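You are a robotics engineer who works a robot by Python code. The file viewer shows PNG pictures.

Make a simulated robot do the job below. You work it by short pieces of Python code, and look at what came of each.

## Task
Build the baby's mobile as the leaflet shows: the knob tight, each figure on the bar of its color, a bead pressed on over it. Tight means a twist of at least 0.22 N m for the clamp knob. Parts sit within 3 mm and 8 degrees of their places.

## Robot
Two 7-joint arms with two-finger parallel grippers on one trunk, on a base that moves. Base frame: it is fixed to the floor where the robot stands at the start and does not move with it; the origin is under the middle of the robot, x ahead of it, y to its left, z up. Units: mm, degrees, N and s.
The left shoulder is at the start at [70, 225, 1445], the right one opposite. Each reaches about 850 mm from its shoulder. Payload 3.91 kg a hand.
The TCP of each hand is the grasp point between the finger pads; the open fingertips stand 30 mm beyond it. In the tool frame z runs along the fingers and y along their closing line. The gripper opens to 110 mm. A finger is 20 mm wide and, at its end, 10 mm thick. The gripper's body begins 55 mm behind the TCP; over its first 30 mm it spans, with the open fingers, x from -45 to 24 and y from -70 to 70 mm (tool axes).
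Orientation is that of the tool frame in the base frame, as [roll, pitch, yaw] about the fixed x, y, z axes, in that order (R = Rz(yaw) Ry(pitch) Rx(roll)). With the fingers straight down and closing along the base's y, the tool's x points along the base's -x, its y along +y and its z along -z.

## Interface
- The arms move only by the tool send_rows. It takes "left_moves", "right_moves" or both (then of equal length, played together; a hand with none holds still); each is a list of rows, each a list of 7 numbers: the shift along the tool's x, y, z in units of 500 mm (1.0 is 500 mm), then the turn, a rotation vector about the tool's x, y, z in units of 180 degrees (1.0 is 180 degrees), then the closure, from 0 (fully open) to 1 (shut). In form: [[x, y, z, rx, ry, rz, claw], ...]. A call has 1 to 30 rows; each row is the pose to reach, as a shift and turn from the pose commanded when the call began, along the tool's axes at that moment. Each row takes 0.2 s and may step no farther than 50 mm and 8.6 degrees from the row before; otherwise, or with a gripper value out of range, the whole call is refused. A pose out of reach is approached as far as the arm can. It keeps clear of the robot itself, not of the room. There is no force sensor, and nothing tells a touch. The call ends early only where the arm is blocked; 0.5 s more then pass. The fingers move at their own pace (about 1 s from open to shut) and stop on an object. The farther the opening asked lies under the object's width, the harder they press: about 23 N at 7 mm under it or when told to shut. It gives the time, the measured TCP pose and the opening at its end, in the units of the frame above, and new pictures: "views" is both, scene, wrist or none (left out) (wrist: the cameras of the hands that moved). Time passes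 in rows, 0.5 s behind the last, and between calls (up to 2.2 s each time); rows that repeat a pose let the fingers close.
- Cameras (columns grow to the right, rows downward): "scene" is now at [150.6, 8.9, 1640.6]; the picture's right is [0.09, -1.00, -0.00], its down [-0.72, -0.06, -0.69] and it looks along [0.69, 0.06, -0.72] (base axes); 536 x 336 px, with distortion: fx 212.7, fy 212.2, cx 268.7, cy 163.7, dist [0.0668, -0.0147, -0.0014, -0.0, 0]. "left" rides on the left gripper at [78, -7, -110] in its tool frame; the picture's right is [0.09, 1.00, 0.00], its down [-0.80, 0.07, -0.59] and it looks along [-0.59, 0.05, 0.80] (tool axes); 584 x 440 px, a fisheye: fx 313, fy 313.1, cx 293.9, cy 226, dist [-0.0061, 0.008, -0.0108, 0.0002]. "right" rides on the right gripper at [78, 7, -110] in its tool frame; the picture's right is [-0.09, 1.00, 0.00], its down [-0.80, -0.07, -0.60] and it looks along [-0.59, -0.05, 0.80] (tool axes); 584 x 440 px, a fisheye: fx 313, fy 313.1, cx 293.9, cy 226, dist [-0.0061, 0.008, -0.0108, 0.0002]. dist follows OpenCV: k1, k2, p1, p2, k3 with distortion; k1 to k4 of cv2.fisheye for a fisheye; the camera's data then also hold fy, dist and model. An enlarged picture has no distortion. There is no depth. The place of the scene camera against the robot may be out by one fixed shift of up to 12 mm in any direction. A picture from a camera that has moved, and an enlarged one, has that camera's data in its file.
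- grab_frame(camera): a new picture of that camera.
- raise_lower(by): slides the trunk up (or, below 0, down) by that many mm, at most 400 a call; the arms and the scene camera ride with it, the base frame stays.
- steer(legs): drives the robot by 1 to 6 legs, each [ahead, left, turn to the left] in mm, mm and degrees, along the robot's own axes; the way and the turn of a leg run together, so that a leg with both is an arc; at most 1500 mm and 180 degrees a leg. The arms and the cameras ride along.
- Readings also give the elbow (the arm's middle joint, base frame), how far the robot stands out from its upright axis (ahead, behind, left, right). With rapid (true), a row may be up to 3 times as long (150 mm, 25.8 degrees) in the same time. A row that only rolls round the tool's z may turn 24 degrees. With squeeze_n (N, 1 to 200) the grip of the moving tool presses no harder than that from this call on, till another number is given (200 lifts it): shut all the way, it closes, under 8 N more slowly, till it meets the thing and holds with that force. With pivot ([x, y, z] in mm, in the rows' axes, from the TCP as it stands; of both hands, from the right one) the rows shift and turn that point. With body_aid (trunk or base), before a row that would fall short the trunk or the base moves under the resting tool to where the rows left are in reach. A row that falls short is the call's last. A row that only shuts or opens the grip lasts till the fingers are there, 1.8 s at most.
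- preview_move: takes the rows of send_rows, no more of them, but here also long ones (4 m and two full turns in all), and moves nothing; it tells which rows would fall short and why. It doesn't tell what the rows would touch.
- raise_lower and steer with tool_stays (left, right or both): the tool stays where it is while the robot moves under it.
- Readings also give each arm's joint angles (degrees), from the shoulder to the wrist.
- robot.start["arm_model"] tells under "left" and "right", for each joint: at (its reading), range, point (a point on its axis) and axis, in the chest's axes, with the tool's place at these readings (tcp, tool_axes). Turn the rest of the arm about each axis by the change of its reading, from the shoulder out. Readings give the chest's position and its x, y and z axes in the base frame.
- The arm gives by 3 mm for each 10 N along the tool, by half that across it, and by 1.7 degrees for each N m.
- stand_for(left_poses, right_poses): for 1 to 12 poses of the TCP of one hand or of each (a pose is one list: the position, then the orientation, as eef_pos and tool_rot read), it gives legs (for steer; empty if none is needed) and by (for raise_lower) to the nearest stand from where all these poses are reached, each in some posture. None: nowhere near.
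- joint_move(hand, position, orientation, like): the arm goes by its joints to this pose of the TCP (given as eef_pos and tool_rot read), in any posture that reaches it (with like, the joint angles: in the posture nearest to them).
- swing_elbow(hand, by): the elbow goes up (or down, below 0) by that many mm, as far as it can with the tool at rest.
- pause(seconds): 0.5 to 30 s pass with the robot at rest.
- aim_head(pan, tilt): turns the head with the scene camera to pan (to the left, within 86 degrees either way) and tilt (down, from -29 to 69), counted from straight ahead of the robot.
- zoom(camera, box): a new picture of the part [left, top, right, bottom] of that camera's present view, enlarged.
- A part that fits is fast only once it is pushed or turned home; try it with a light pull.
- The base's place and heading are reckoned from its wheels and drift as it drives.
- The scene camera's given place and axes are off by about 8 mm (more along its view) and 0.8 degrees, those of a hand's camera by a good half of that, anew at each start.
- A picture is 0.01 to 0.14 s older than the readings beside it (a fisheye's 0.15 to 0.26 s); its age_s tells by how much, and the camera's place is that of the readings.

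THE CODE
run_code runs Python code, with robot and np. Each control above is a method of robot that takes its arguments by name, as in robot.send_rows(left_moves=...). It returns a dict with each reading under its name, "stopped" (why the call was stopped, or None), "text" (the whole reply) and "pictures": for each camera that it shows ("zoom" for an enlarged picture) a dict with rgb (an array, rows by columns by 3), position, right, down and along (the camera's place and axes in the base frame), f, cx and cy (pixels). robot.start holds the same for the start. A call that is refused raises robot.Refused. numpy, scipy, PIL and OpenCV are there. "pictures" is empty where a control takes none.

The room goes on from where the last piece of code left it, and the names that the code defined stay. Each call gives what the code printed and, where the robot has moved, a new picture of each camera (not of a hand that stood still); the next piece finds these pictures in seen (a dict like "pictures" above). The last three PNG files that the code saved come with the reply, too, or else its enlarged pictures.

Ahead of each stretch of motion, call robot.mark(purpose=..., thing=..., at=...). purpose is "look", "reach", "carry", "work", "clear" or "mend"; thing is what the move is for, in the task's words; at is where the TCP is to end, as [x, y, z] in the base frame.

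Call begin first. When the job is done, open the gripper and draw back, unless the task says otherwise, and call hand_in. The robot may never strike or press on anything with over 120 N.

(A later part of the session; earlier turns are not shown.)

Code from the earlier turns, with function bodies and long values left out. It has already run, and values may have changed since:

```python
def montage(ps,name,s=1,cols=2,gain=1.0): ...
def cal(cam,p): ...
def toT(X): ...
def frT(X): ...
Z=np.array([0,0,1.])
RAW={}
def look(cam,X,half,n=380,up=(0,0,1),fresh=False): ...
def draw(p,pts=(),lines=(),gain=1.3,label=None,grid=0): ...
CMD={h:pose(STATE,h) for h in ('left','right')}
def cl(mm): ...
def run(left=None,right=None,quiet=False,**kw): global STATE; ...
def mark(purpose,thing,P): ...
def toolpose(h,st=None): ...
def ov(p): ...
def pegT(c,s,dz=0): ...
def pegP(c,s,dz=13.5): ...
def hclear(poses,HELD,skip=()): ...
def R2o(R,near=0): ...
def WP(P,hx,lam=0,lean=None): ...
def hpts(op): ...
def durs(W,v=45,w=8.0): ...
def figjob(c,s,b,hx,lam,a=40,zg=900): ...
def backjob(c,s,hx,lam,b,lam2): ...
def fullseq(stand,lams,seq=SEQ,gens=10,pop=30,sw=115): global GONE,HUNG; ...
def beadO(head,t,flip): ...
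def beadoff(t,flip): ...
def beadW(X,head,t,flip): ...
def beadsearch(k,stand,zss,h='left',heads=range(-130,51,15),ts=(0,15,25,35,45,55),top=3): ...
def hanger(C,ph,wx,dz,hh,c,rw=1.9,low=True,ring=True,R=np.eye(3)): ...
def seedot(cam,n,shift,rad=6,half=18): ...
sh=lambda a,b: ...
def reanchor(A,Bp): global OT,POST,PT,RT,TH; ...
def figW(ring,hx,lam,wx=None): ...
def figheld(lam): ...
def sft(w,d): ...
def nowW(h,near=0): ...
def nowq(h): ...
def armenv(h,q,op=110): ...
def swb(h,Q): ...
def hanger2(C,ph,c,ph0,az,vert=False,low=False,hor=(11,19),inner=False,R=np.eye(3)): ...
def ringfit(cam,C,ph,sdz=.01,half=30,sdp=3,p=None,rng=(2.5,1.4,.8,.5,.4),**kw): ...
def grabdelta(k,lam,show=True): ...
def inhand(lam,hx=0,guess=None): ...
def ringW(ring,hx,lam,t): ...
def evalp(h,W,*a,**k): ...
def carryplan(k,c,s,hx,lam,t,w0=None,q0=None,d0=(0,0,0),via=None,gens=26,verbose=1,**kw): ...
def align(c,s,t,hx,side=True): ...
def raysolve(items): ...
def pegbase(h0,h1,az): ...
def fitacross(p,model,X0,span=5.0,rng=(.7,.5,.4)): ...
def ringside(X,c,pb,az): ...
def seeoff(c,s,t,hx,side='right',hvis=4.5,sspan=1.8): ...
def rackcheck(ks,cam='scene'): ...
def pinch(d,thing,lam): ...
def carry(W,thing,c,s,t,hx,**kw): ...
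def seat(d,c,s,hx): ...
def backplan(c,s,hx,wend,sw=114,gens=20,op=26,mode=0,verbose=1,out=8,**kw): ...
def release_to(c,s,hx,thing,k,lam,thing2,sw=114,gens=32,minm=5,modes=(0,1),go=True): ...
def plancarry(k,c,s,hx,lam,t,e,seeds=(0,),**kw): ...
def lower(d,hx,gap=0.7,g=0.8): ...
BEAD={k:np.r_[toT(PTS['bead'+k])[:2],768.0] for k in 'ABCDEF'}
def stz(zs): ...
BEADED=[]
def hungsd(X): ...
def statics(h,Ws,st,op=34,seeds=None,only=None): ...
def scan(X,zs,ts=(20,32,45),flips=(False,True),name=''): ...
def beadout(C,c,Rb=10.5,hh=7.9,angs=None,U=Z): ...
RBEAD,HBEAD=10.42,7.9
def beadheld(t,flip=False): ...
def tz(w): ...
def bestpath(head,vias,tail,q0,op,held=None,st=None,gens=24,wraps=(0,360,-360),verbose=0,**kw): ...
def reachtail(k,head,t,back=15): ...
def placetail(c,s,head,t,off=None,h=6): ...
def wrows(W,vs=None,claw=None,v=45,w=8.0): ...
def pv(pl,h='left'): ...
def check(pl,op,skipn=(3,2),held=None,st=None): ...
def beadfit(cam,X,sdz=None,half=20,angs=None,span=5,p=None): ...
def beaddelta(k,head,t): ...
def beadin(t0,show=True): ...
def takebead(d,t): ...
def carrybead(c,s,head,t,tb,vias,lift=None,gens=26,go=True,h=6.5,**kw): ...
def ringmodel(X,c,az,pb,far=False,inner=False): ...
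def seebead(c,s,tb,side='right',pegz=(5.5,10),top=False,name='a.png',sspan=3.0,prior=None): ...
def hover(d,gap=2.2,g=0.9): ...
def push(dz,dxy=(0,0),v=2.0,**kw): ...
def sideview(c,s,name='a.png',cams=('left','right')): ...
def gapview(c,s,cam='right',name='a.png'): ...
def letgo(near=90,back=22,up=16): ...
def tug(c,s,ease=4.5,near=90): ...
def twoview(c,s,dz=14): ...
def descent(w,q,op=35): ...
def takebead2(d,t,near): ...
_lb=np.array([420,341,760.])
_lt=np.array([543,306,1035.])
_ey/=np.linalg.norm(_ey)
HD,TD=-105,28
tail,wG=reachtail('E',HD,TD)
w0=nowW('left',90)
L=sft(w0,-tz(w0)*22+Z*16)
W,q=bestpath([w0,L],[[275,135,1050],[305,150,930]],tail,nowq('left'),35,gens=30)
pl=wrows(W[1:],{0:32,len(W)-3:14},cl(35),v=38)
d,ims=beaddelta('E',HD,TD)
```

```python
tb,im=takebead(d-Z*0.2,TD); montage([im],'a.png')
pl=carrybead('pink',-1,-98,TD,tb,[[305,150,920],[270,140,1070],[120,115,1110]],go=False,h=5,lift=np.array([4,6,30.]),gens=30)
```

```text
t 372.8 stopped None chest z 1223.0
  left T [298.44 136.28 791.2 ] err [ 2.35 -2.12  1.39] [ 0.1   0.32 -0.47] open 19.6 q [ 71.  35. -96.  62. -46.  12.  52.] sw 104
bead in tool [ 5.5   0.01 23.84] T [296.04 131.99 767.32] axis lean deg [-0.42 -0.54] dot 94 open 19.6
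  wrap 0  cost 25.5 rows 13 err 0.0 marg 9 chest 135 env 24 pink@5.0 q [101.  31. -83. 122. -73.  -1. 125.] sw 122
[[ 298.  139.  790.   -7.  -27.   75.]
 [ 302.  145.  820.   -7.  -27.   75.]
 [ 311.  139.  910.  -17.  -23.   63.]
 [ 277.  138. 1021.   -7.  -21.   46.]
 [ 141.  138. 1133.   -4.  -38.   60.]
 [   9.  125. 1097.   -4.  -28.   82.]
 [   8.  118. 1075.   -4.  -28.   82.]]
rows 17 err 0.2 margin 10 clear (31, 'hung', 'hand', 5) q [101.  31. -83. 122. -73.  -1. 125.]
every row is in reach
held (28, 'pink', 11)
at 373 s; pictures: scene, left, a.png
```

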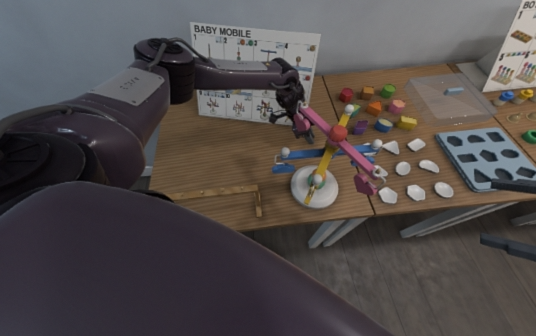

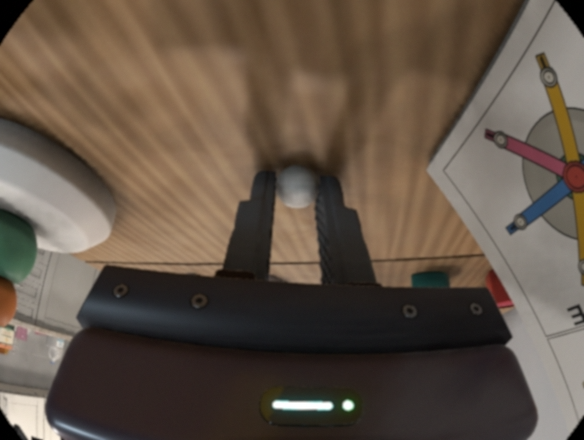

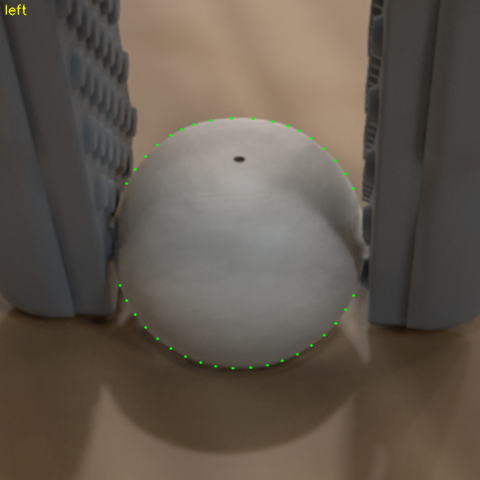

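```python
pl2=pl+[(pl[-1][0]-Z*8,pl[-1][1],1.0),(pl[-1][0]-Z*18,pl[-1][1],1.0)]; assert check(pl2,21,(2,5)) and pv(pl2)
mark('carry','white bead',pl[-1][0]-Z*14); run(left=pl)
print(toT(toolpose('left')[0])-toT(CMD['left'][0]))
d=seebead('pink',-1,tb,pegz=(5.5,9.5))
```

```text
rows 19 err 0.2 margin 10 clear (31, 'hung', 'hand', 5) q [ 99.  31. -84. 122. -71.  -4. 125.]
every row is in reach
t 376.8 stopped None chest z 1223.0
  left T [   9.12  115.32 1076.  ] err [ 2.13 -1.23  0.67] [ 0.41  0.51 -0.77] open 19.6 q [106.  31. -87. 122. -69.   2. 126.] sw 126
[ 1.34 -1.42  1.21]
  left bead-peg [-1.4  -0.03 26.86] peg seen off [ 2.71 -0.28  0.  ] view 265
  right bead-peg [-1.74  0.24 26.33] peg seen off [ 1.93 -1.45 -0.33] view 53
bead centre - peg base [-1.34  0.75 26.34] sd [0.12 0.24 0.15] gap to peg top 4.44 res [ 0.12  0.88  0.14 -0.12]
at 377 s; pictures: scene, left, a.png
```

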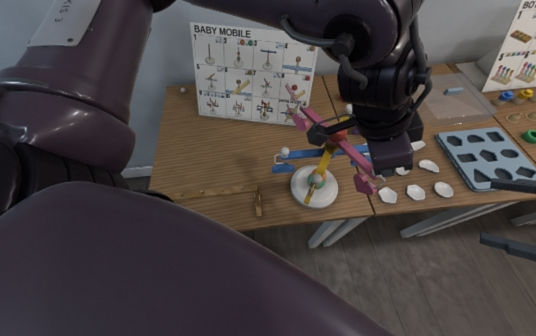

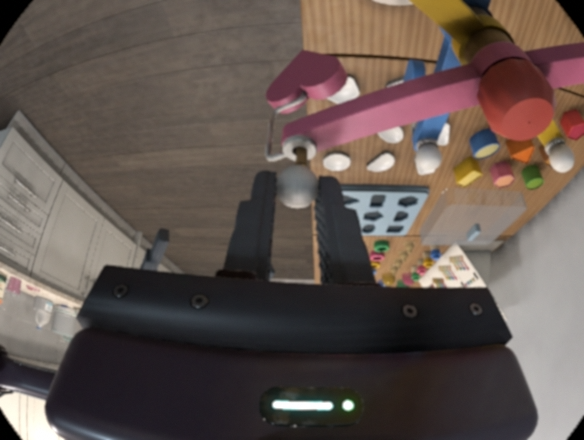

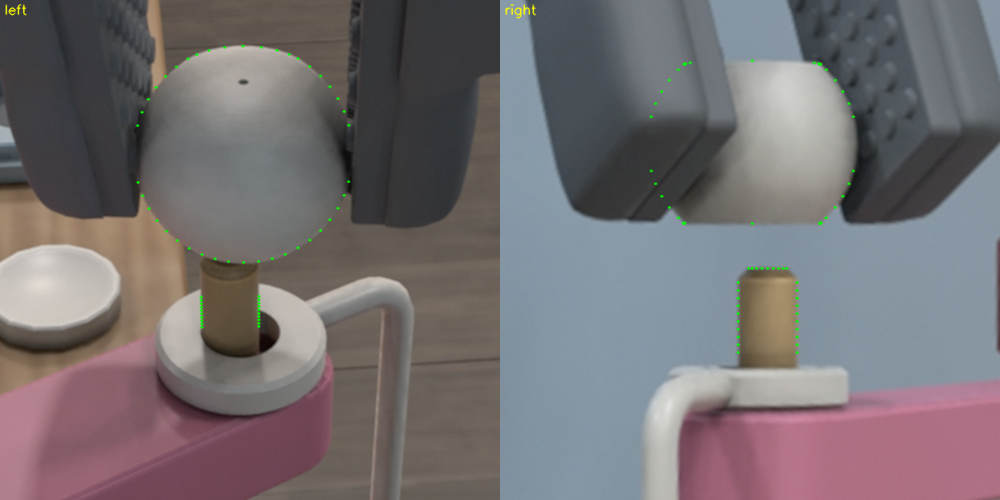

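```python
mark('work','white bead',CMD['left'][0]-Z*18); z0=toolpose('left')[0][2]
push(9.0,(1.3,-0.7),v=2.5); print('sank',z0-toolpose('left')[0][2]); twoview('pink',-1)
```

```text
t 378.9 stopped None chest z 1223.0
  left T [   9.86  116.02 1068.5 ] err [ 0.86 -0.41  2.17] [ 0.37  0.59 -0.32] open 19.6 q [104.  31. -88. 122. -69.   0. 126.] sw 126
sank 8.20115834383887
at 379 s; pictures: scene, left, a.png
```

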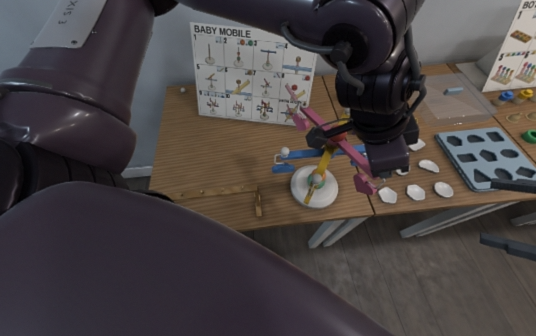

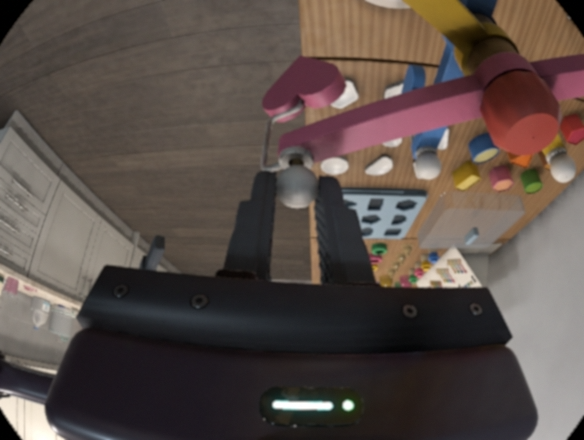

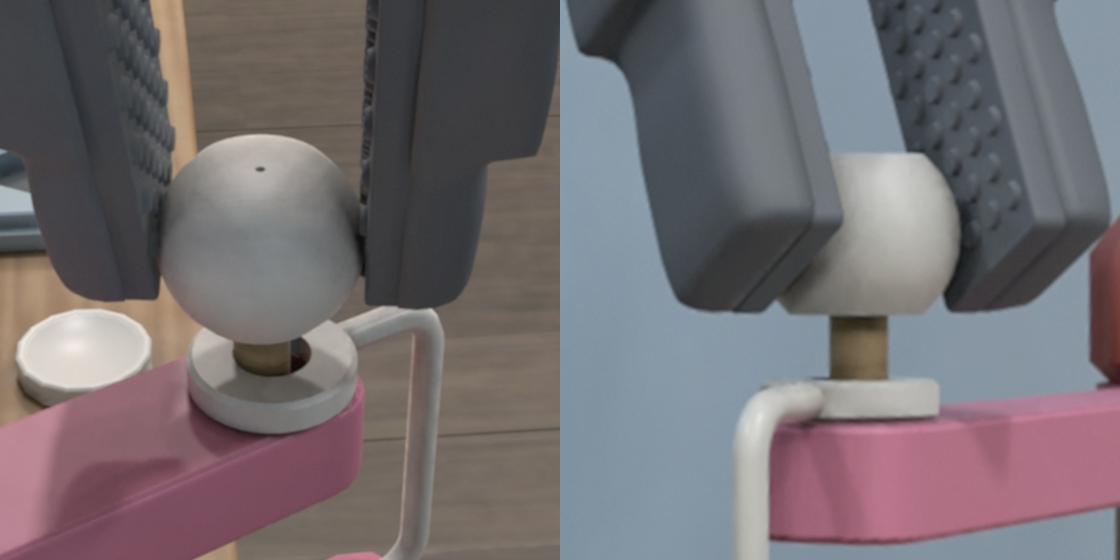

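```python
z0=toolpose('left')[0][2]
push(10.4,v=2.5); print('sank',z0-toolpose('left')[0][2]); twoview('pink',-1)
```

```text
t 380.2 stopped None chest z 1222.6
  left T [   8.76  116.19 1061.5 ] err [-0.14 -0.91  5.57] [ 0.32  0.47 -0.27] open 19.6 q [104.  32. -88. 122. -68.  -1. 125.] sw 125
sank 6.580161619211594
at 380 s; pictures: scene, left, a.png
```

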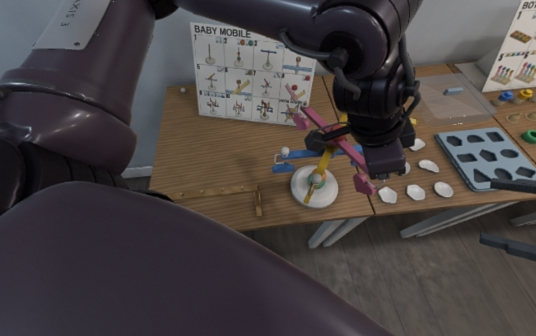

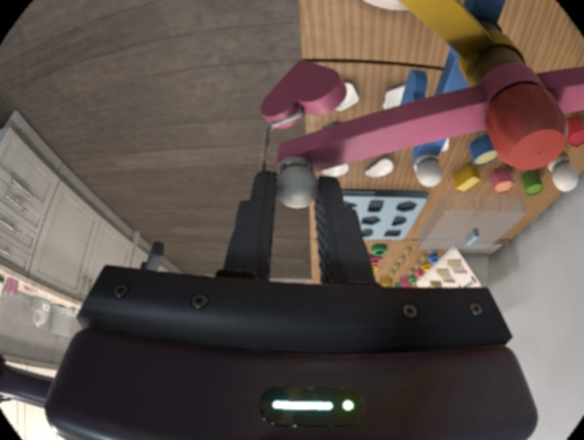

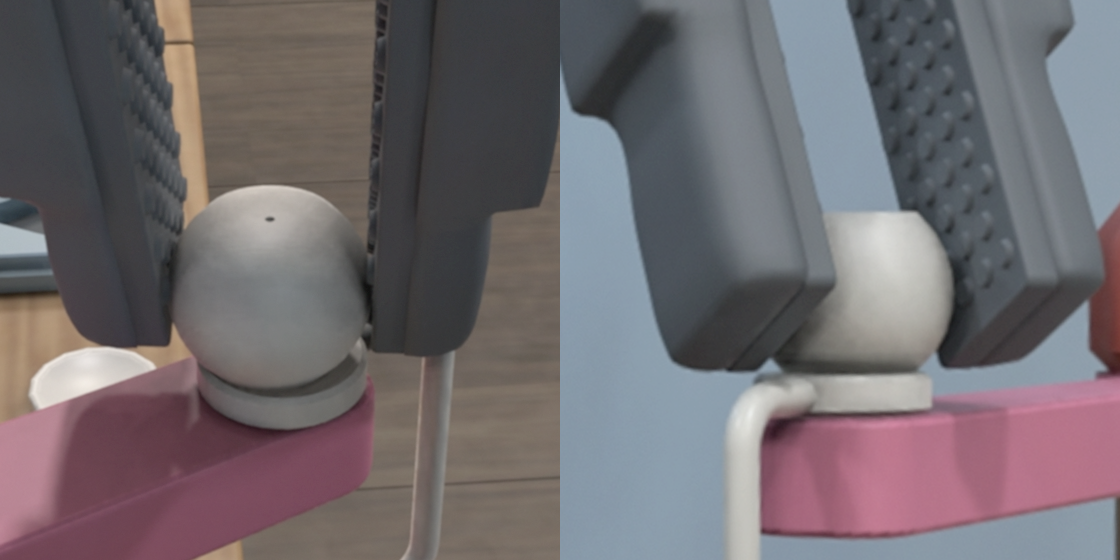

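```python
tug('pink',-1,ease=4.5)
```

```text
t 381.0 stopped None chest z 1222.3
  left T [   8.27  113.96 1062.6 ] err [ 0.76 -3.01  2.17] [ 0.33  0.67 -0.36] open 19.6 q [104.  31. -88. 122. -68.  -1. 125.] sw 125
t 382.1 stopped None chest z 1222.3
  left T [  10.14  116.07 1067.  ] err [ 1.06 -0.21  2.07] [ 0.36  0.39 -0.32] open 20.9 q [104.  31. -88. 122. -69.  -0. 126.] sw 125
at 382 s; pictures: scene, left, a.png
```

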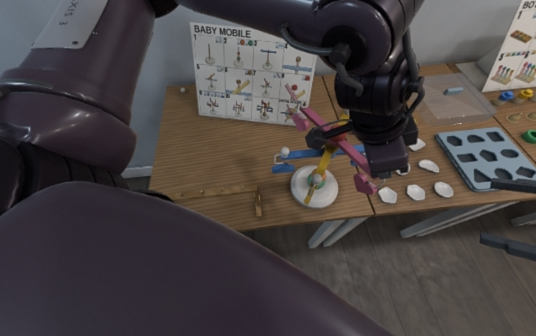

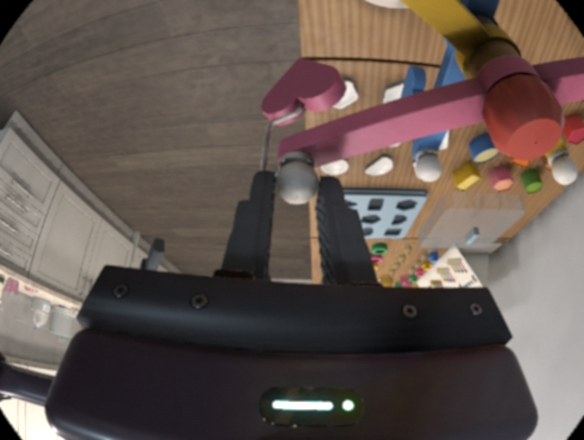

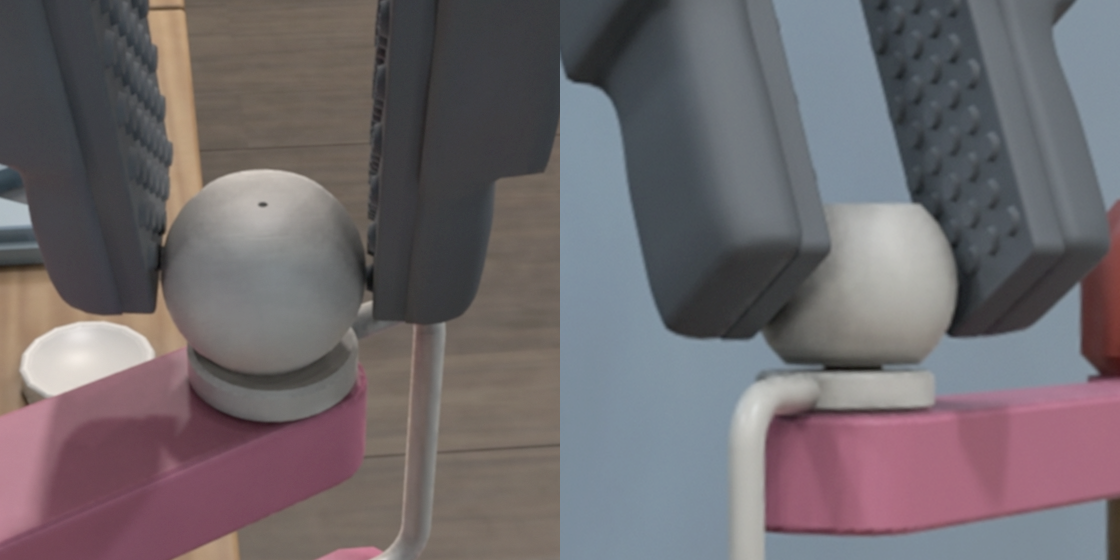

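```python
BEADED.append(('pink',-1))
for t_ in (34,38,42,46,50):
    r=statics('left',[beadW(BEAD['F'],h_,t_,False) for h_ in (-25,-15,-5,5,15)]+[beadW(pegT('pink',1,z_),h_,t_,False) for h_ in (-115,-100,-85) for z_ in (10,48)],None)
    print(t_,[(round(x[2]),round(x[3]),str(x[4])) if x[0]>-50 else None for x in r])
p=look('scene',frT(BEAD['F']),25,n=400); montage([draw(p,pts=[frT(BEAD['F'])]),draw(look('scene',frT(BEAD['F']),220,n=400))],'a.png')
```

```text
34 [None, (7, 32, 'wedge'), (11, 24, 'wedge'), (13, 17, 'wedge'), (14, 11, 'wedge'), (28, 76, 'pink'), (24, 99, 'knob'), (30, 76, 'pink'), (26, 88, 'knob'), (26, 62, 'knob'), (25, 84, 'knob')]
38 [(-6, 42, 'wedge'), (12, 32, 'wedge'), (15, 23, 'wedge'), (20, 14, 'wedge'), (20, 8, 'wedge'), (32, 75, 'hung'), (28, 100, 'knob'), (30, 76, 'pink'), (29, 92, 'knob'), (25, 67, 'knob'), (25, 84, 'knob')]
42 [(6, 38, 'table'), (18, 32, 'wedge'), (20, 21, 'wedge'), (25, 12, 'wedge'), (25, 5, 'wedge'), (35, 74, 'hung'), (31, 105, 'knob'), (30, 76, 'pink'), (29, 94, 'knob'), (23, 72, 'knob'), (23, 81, 'knob')]
46 [(10, 27, 'table'), (19, 27, 'table'), (24, 20, 'wedge'), (28, 10, 'wedge'), (28, 2, 'wedge'), (35, 72, 'hung'), (35, 106, 'pink'), (29, 75, 'hung'), (29, 95, 'knob'), (21, 76, 'pink'), (21, 85, 'knob')]
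50 [(12, 15, 'table'), (17, 15, 'table'), (27, 15, 'table'), (31, 9, 'wedge'), (30, 0, 'wedge'), (37, 71, 'hung'), (37, 104, 'hung'), (28, 74, 'hung'), (28, 100, 'knob'), (21, 76, 'pink'), (20, 86, 'knob')]
at 382 s; pictures: a.png
```

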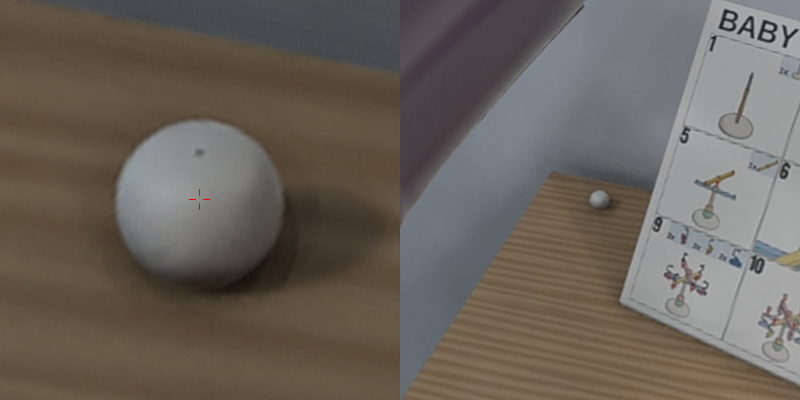

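```python
HD,TD=-14,42
tail,wG=reachtail('F',HD,TD)
w0=nowW('left',90); L=sft(w0,-tz(w0)*22+Z*16)
W,q=bestpath([w0,L],[[90,290,1100],[280,540,990],[470,650,880]],tail,nowq('left'),35,gens=34); print(np.round(W))
pl=wrows(W[1:],{len(W)-3:14},cl(35),v=45); check(pl,35,(1,2))
```

```text
wrap 0  cost 38.2 rows 20 err 0.0 marg 13 chest 135 env 30 knob@1.25 q [  64.   67. -112.   41.   -7.   11.  116.] sw 105
  wrap -360  cost 278.7 rows 38 err 119.7 marg 2 chest 134 env 28 knob@1.25 q [ -64.  140.  -28.   73.   12.   -2. -170.] sw 161
[[   9.  117. 1065.   -4.  -28.   82.]
 [  11.  127. 1100.   -4.  -28.   82.]
 [ 100.  210. 1118.   -7.  -39.   80.]
 [ 347.  475.  965.    7.  -26.  134.]
 [ 454.  588.  903.   26.  -11.  145.]
 [ 577.  619.  828.   41.  -10.  166.]
 [ 590.  616.  803.   41.  -10.  166.]]
rows 22 err 0.2 margin 11 clear (25, 'wedge', 'hand', 18) q [  64.   67. -112.   41.   -7.   11.  116.]
at 382 s; pictures: none, as the robot has not moved
```

```python
e1=[frT(_lb+_ey*213+(_lt-_lb)*u) for u in np.linspace(0,1,15)]; e2=[frT(_lb+_ey*213*u) for u in np.linspace(-1,1,25)]
p=look('scene',frT([520,520,880]),230,n=640); montage([draw(p,lines=[np.array(e1),np.array(e2)])],'a.png')
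```

```text
at 382 s; pictures: a.png
```

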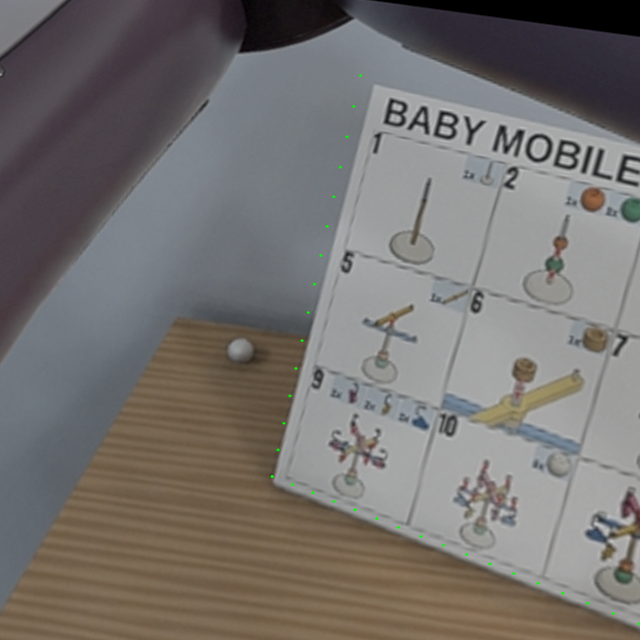

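```python
letgo()
pl=wrows(W[1:],{0:36,len(W)-4:32,len(W)-3:14},cl(35),v=45); assert check(pl,35,(1,2)) and pv(pl)
mark('reach','white bead',frT(wG[:3])); run(left=pl)
d,ims=beaddelta('F',HD,TD); ims.append(draw(look('right',pegP('pink',-1,11),25,n=480))); montage(ims,'a.png')
```

```text
t 383.6 stopped None chest z 1222.3
  left T [  13.84  124.72 1104.9 ] err [ 3.82 -0.18  4.54] [ 0.36  0.39 -0.32] open 34.5 q [108.  33. -84. 123. -72.   5. 127.] sw 126
rows 24 err 0.1 margin 11 clear (28, 'wedge', 'hand', 20) q [  63.   67. -111.   41.   -7.   11.  115.]
every row is in reach
t 389.5 stopped None chest z 1224.8
  left T [594.46 612.2  804.9 ] err [ 5.69 -0.71  1.77] [ 0.2   0.51 -0.4 ] open 34.5 q [  63.   67. -107.   42.  -10.   10.  112.] sw 102
bead by size [613.14 610.14 767.11] by height [611.93 610.34 767.65] known [609.76 611.21 768.  ]
delta [  6.25   1.67 -15.24] in tool [10.68  3.15 40.2 ] hand [ 40.31 -10.13 165.46]
at 389 s; pictures: scene, left, a.png
```

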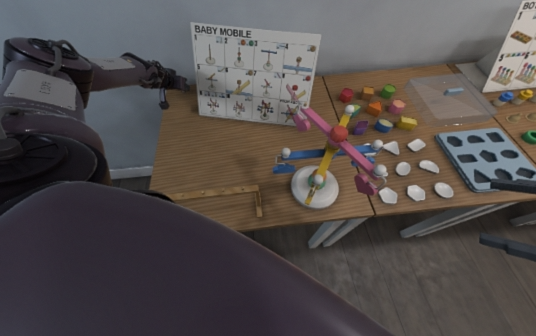

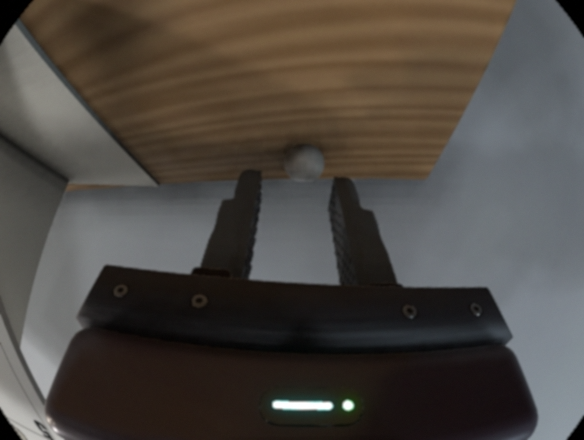

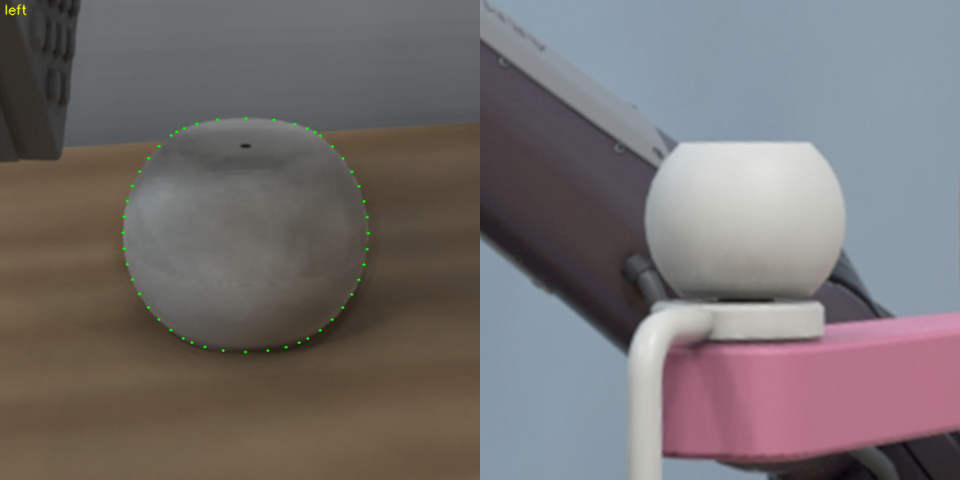

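```python
print(toT(toolpose('left')[0])-toT(CMD['left'][0]))
tb,im=takebead(d+np.array([0.8,0,-0.3]),TD); montage([im],'a.png')
pl=carrybead('pink',1,-95,TD,tb,[[470,620,880],[300,420,1030]],go=False,h=5,gens=30)
```

```text
[ 3.91 -4.07  1.61]
t 391.2 stopped None chest z 1224.8
  left T [601.86 613.81 790.5 ] err [ 6.01 -0.55  2.91] [ 0.03  0.55 -0.53] open 19.4 q [  59.   62. -106.   33.   -8.   14.  113.] sw 105
bead in tool [ 6.74 -0.02 25.61] T [612.97 613.4  767.46] axis lean deg [ 3.26 -1.25] dot 32 open 19.4
  wrap 0  cost 29.2 rows 15 err 0.0 marg 18 chest 241 env 26 pink@4.0 q [ 94.  74. -84. 121. -55.  10.  87.] sw 86
[[ 597.  618.  788.   41.  -10.  166.]
 [ 586.  621.  815.   41.  -10.  166.]
 [ 516.  600.  869.   32.  -20.  157.]
 [ 318.  368. 1016.    5.  -29.  111.]
 [ 206.  230. 1097.   -4.  -42.   85.]
 [ 205.  222. 1075.   -4.  -42.   85.]]
rows 19 err 0.2 margin 19 clear (19, 'leaf', 'hand', 4) q [ 94.  74. -85. 121. -55.  10.  87.]
every row is in reach
held (19, 'wedge', 2)
at 391 s; pictures: scene, left, a.png
```

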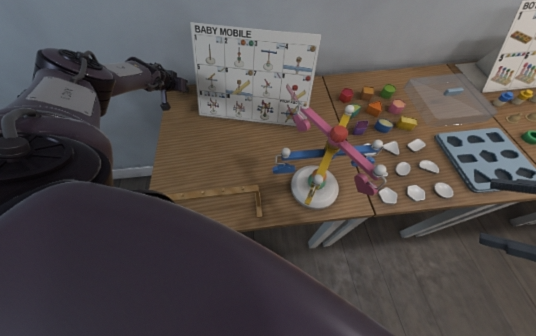

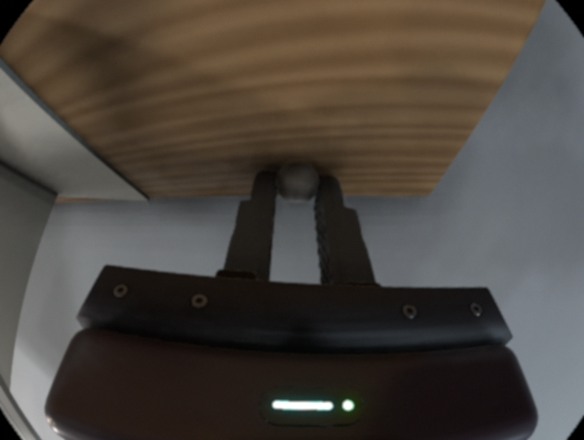

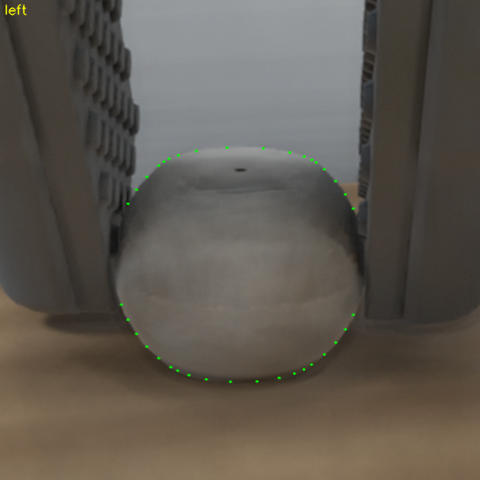

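```python
w0=nowW('left',165); tl=placetail('pink',1,-95,TD,tb,3.8)
W=[w0,sft(w0,-tz(w0)*18+Z*14),np.array([490,612,865,32,-19,155.]),np.array([312,372,1018,5,-29,111.])]+tl
pl=wrows(W,{0:22,1:36,len(W)-2:11},1.0); pl2=pl+[(pl[-1][0]-Z*8,pl[-1][1],1.0),(pl[-1][0]-Z*18,pl[-1][1],1.0)]
ok=check(pl2,21,(2,5)) and pv(pl2); hc=hclear(pl[2:-3],beadheld(TD)); print(hc); assert ok and hc[0]>20
mark('carry','white bead',pl[-1][0]-Z*14); run(left=pl)
print(toT(toolpose('left')[0])-toT(CMD['left'][0]))
d=seebead('pink',1,tb,pegz=(5.5,9.5))
```

```text
rows 22 err 0.2 margin 18 clear (29, 'wedge', 'hand', 2) q [ 89.  74. -82. 121. -54.   8.  86.]
every row is in reach
(24, 'pink', 14)
t 396.1 stopped None chest z 1225.7
  left T [ 207.85  217.67 1079.9 ] err [ 4.68 -1.75  4.66] [ 0.37  0.56 -0.4 ] open 19.4 q [ 91.  73. -80. 120. -58.  10.  87.] sw 85
[ 2.75 -4.34  4.29]
  left bead-peg [ 2.23 -4.12 29.74] peg seen off [ 0.3  -0.02  0.  ] view 268
  right bead-peg [ 2.68 -4.58 29.02] peg seen off [-1.87  2.11  2.  ] view 42
bead centre - peg base [ 2.19 -5.02 29.03] sd [0.1  0.17 0.15] gap to peg top 7.13 res [-0.01  0.25 -0.02 -0.06]
at 396 s; pictures: scene, left, a.png
```

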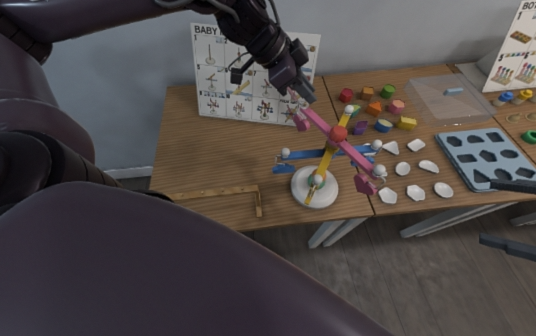

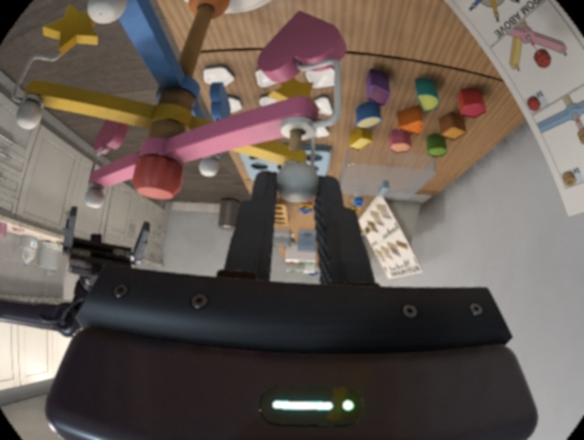

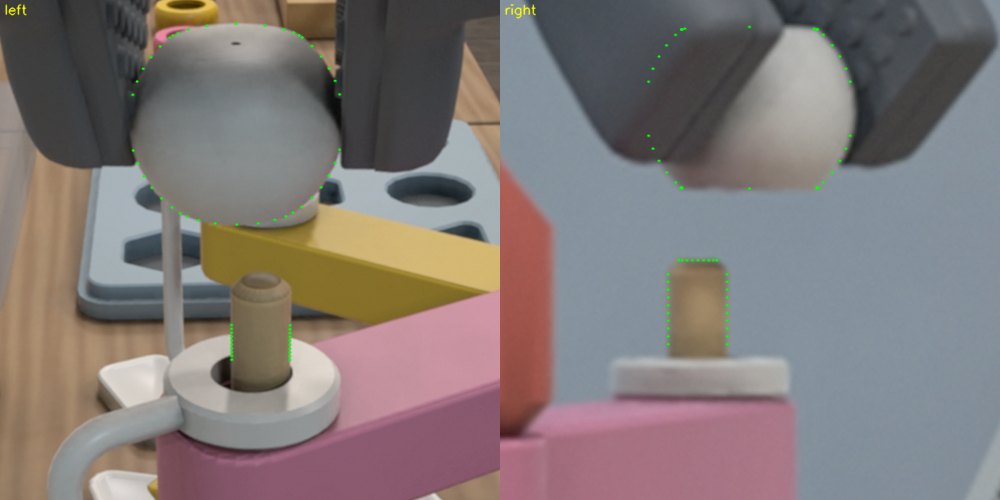

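```python
mark('carry','white bead',frT(nowW('left',90)[:3]+np.array([-2.1,4.7,-17])))
w0=nowW('left',90); run(left=wrows([w0,sft(w0,[-2.1,4.7,-2.0]),sft(w0,[-2.1,4.7,-4.4]),sft(w0,[-2.1,4.7,-4.6])],{0:3,1:2,2:0.3},1.0))
print(toT(toolpose('left')[0])-toT(CMD['left'][0]))
d=seebead('pink',1,tb,pegz=(5.5,9.5))
```

```text
t 397.2 stopped None chest z 1225.7
  left T [ 203.12  221.89 1072.8 ] err [ 2.81 -3.66  2.16] [ 0.37  0.56 -0.4 ] open 19.4 q [ 90.  74. -80. 121. -57.  10.  87.] sw 85
[ 0.91 -4.14  2.85]
  left bead-peg [ 0.24  1.33 23.72] peg seen off [-0.94  0.03  0.  ] view 268
  right bead-peg [ 0.5   1.03 24.31] peg seen off [-1.86  2.04  0.81] view 43
bead centre - peg base [ 0.22  0.78 24.3 ] sd [0.1  0.17 0.15] gap to peg top 2.4 res [-0.05 -0.75 -0.06  0.13]
at 397 s; pictures: scene, left, a.png
```

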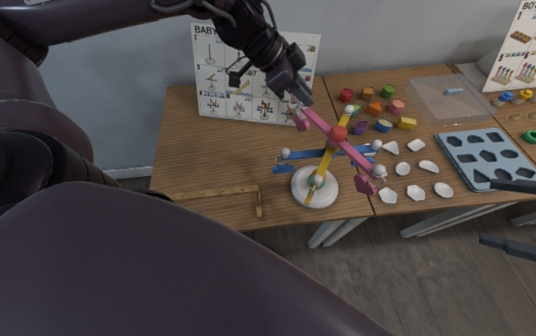

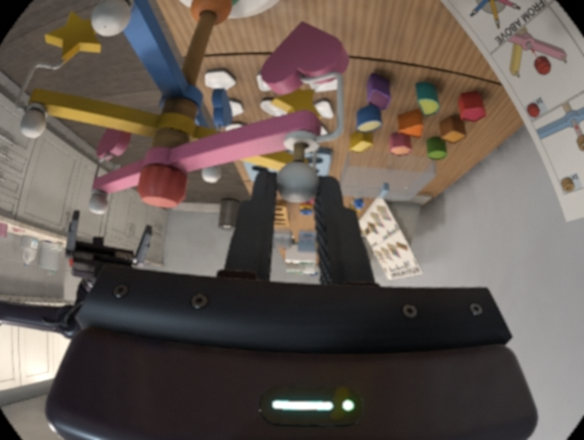

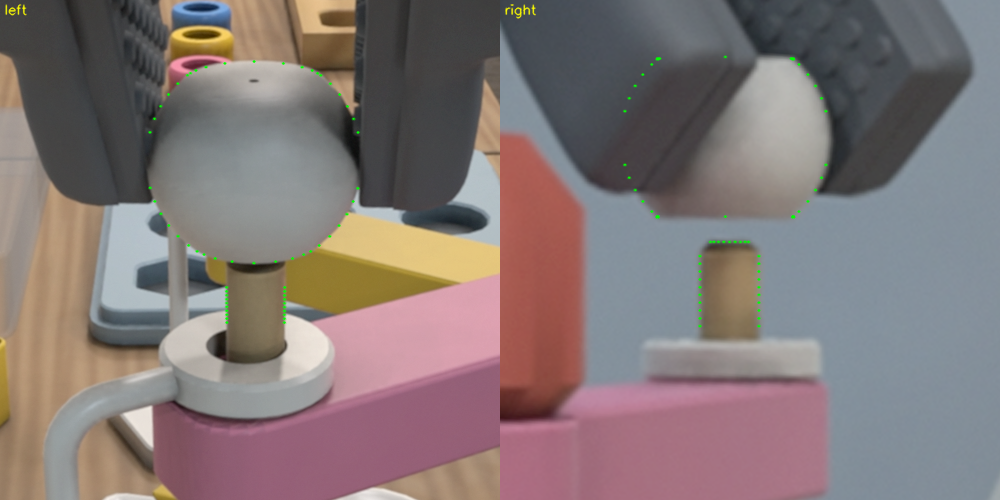

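```python
mark('work','white bead',CMD['left'][0]-Z*16); z0=toolpose('left')[0][2]
push(7.5,(-0.2,-0.4),v=2.5); print('sank',z0-toolpose('left')[0][2]); twoview('pink',1)
```

```text
t 398.4 stopped None chest z 1225.7
  left T [ 204.41  223.18 1065.7 ] err [ 3.05 -1.42  2.56] [ 0.33  0.63 -0.56] open 19.4 q [ 89.  75. -81. 121. -56.   9.  86.] sw 85
sank 7.230457307696042
at 398 s; pictures: scene, left, a.png
```

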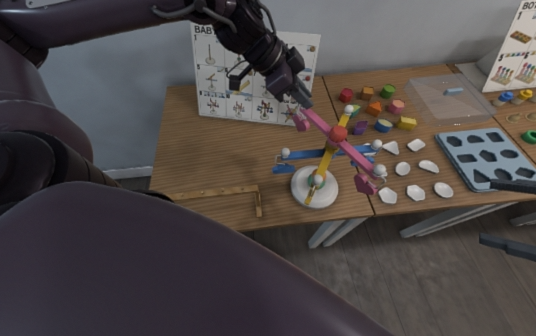

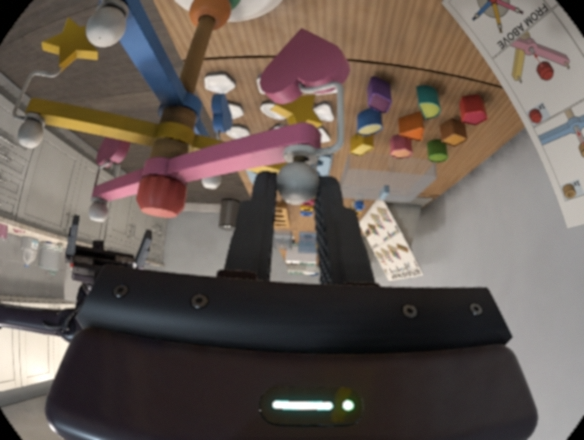

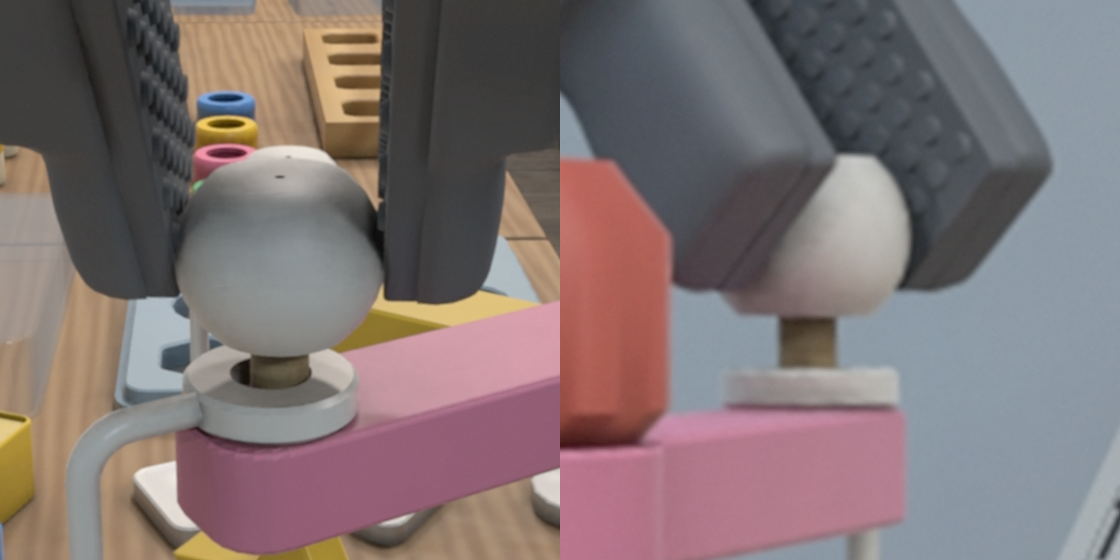

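```python
z0=toolpose('left')[0][2]
push(9.6,v=2.5); print('sank',z0-toolpose('left')[0][2]); twoview('pink',1)
```

```text
t 399.6 stopped None chest z 1225.5
  left T [ 204.49  223.13 1061.9 ] err [ 3.15 -1.42  8.36] [-0.14 -0.16 -0.26] open 19.4 q [ 88.  75. -81. 121. -54.   9.  85.] sw 85
sank 4.031429425762099
at 400 s; pictures: scene, left, a.png
```

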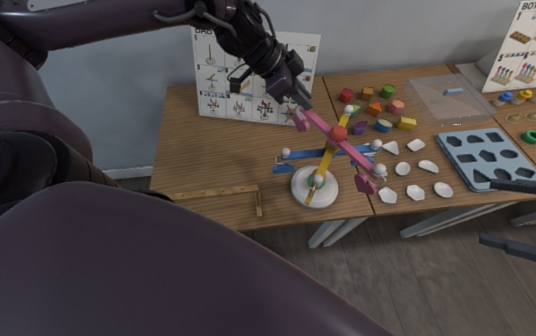

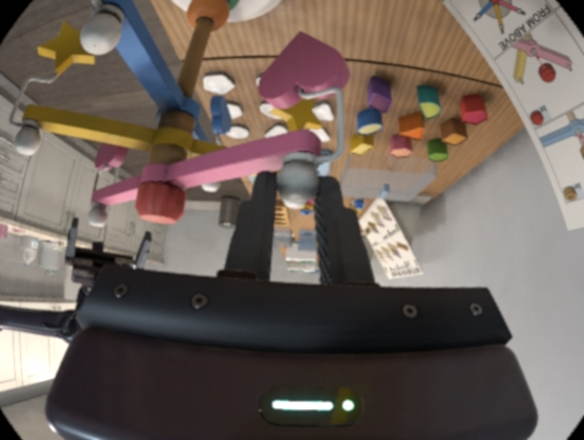

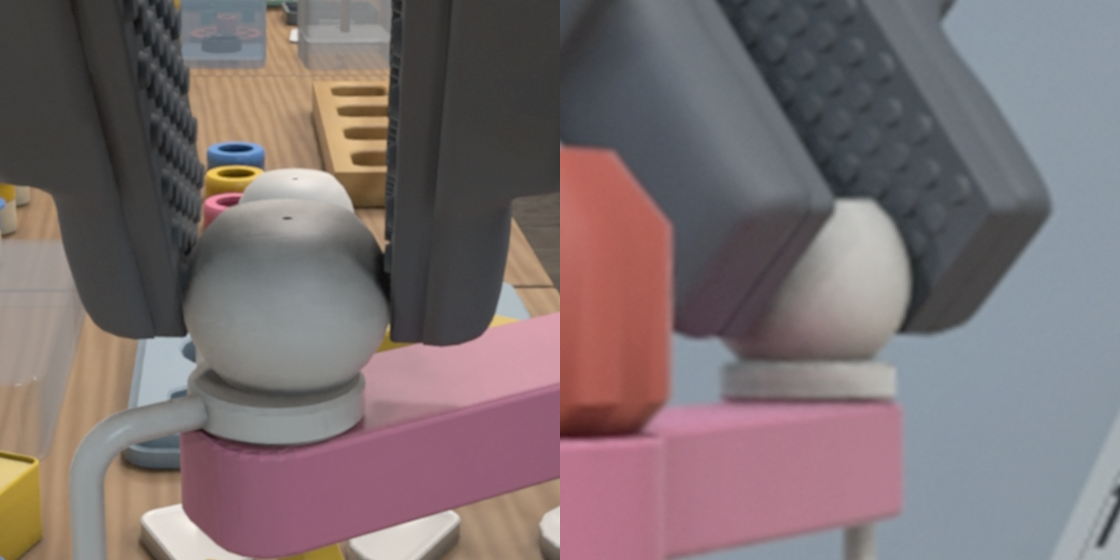

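```python
tug('pink',1,ease=5.5)
```

```text
t 400.5 stopped None chest z 1225.1
  left T [ 204.79  223.03 1063.  ] err [ 3.45 -1.32  3.96] [ 0.31  0.27 -0.4 ] open 19.4 q [ 89.  75. -81. 121. -55.   9.  86.] sw 85
t 401.6 stopped None chest z 1225.2
  left T [ 203.16  222.11 1066.5 ] err [ 2.65 -3.02  2.96] [ 0.42  0.68 -0.66] open 20.1 q [ 89.  75. -80. 121. -56.   9.  86.] sw 85
at 402 s; pictures: scene, left, a.png
```

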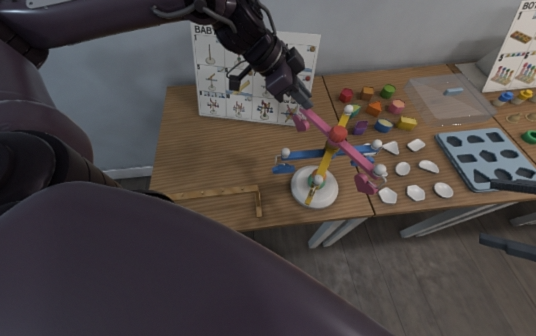

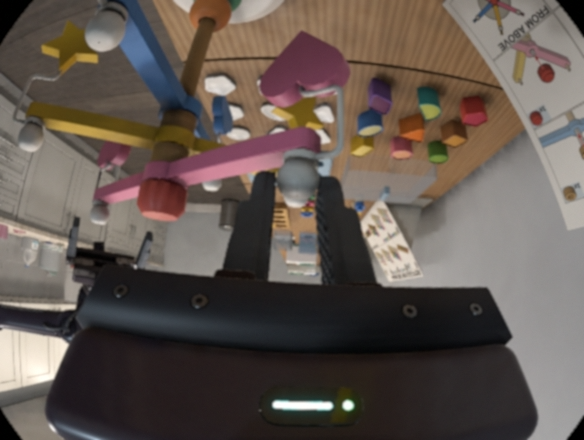

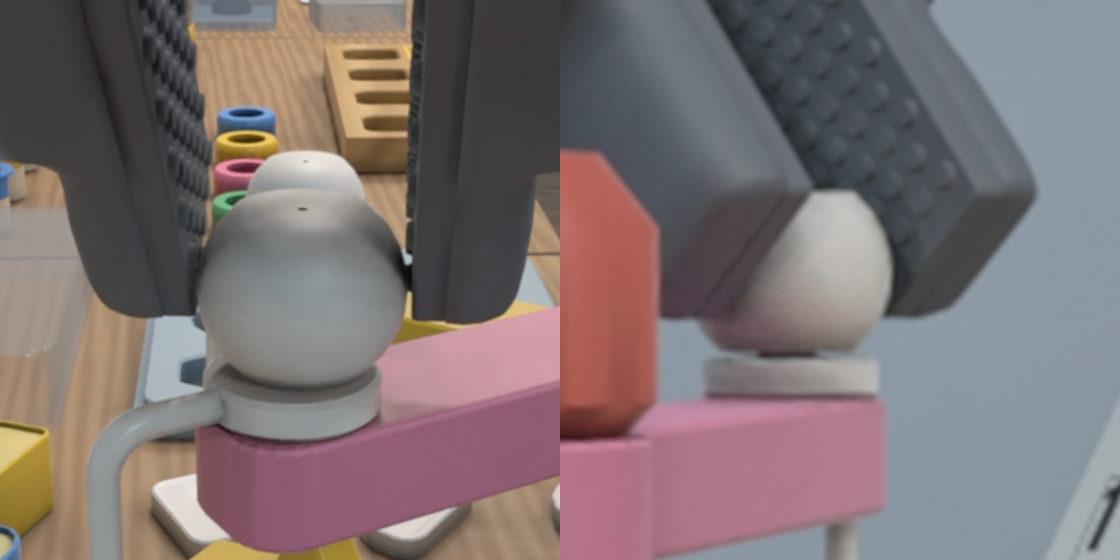

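```python
w0=nowW('left',90); mark('work','white bead',frT(w0[:3]+Z*3))
run(left=wrows([w0,sft(w0,Z*2.8),sft(w0,Z*3.0)],{0:1.5,1:0.3},1.0)); twoview('pink',1)
```

```text
t 402.5 stopped None chest z 1225.2
  left T [ 204.58  223.43 1068.8 ] err [ 3.05 -1.12  2.26] [ 0.33  0.63 -0.56] open 20.1 q [ 89.  74. -80. 121. -56.  10.  86.] sw 85
at 402 s; pictures: scene, a.png
```

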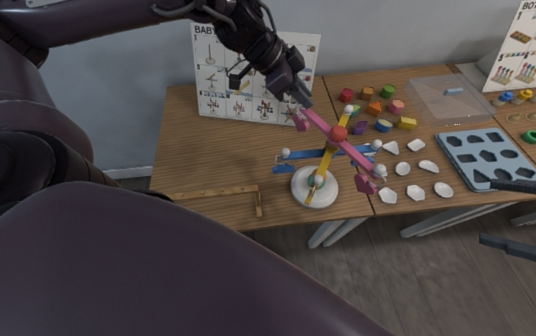

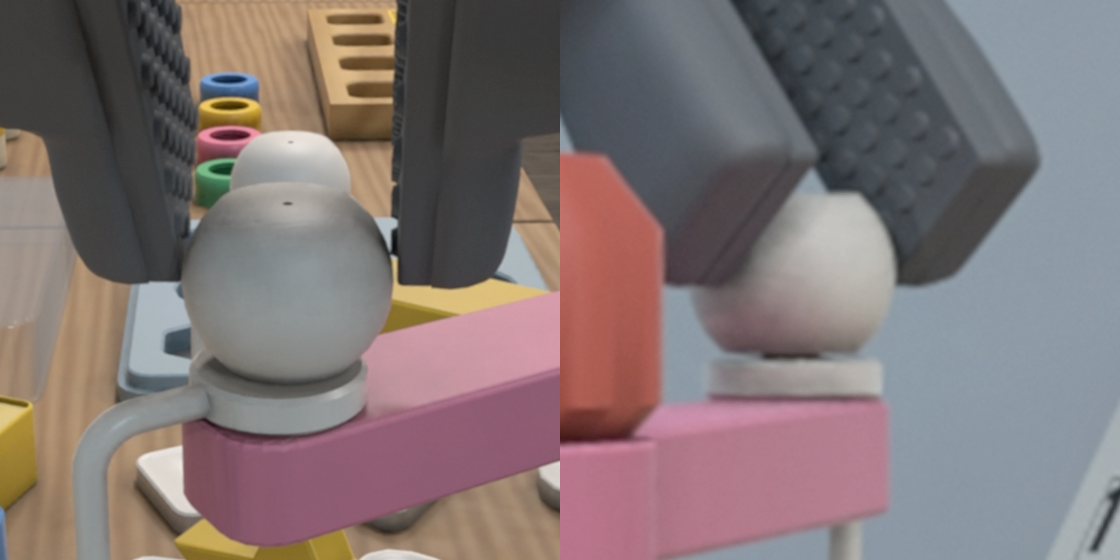

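```python
BEADED.append(('pink',1))
w0=nowW('left',90); L=sft(w0,-tz(w0)*22+Z*16)
for off in ((10,95,45),(30,90,45),(20,80,35)):
    L2=sft(w0,off)
    pl=[(*CMD['left'],cl(35))]+wrows([w0,L,L2],{0:20,1:35},{0:cl(35),1:0.0})
    if check(pl,110,(3,0)) and pv(pl): break
else: raise SystemExit
mark('clear','white bead',pl[-1][0]); run(left=pl,squeeze_n=200)
```

```text
rows 7 err 0.0 margin 18 clear (58, 'hung', 'hand', 3) q [ 94.  92. -76. 126. -63.  23.  80.]
every row is in reach
t 404.8 stopped None chest z 1224.5
  left T [ 216.16  316.81 1115.5 ] err [ 5.27 -1.52  3.96] [ 0.2   0.64 -0.43] open 109.7 q [ 93.  91. -74. 126. -64.  24.  81.] sw 69
at 405 s; pictures: scene, left
```

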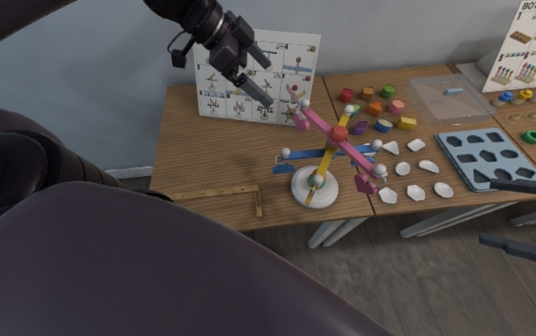

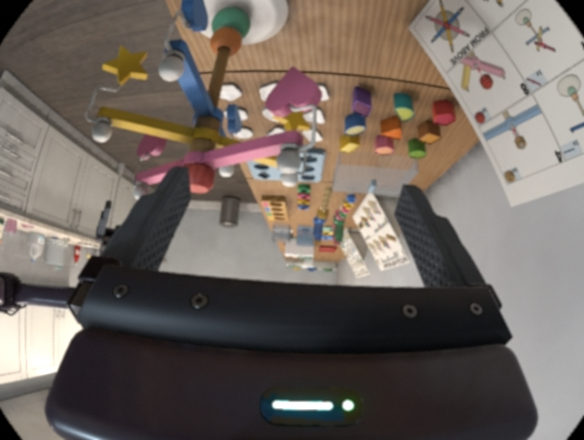

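```python
RAW.clear(); Cm=frT([105.6,160.5,930])
ims=[draw(look('right',Cm,190,n=620)),draw(look('scene',Cm,190,n=620)),draw(look('left',Cm,190,n=620)),draw(look('scene',frT([450,260,830]),125,n=620))]
montage(ims,'a.png')
ALL=[(c,s) for c in ('blue','yellow','pink') for s in (1,-1)]; o={}; ims=[]
for c,s in ALL:
    X=pegP(c,s,12.4); p=look('scene',X,22,n=300); Y,w=fitacross(p,lambda Y,c_:beadout(Y,c_,RBEAD,HBEAD,None),X,span=5,rng=(1.0,.6,.4))
    Y=Y+w*(X[2]-Y[2])/w[2]; o[c,s]=toT(Y); ims.append(draw(p,lines=[beadout(Y,cal('scene',p)['position'],RBEAD,HBEAD,None)[0]],label=f'{c}{s}'))
for c in ('blue','yellow','pink'):
    dd=o[c,1]-o[c,-1]; print(c,'yaw',round(np.degrees(np.arctan2(dd[1],dd[0])),2),'span',round(np.linalg.norm(dd[:2]),1),'mid',(o[c,1]+o[c,-1])/2)
ims+=[draw(look('right',pegP(c,s,8),25,n=300),label=f'{c}{s}') for c,s in ALL]
montage(ims,'b.png',cols=6)
```

```text
blue yaw 89.24 span 219.4 mid [105.19 160.84 982.8 ]
yellow yaw -33.91 span 219.7 mid [ 105.37  160.48 1010.6 ]
pink yaw 28.24 span 219.4 mid [ 105.13  160.7  1038.4 ]
at 405 s; pictures: a.png, b.png
```

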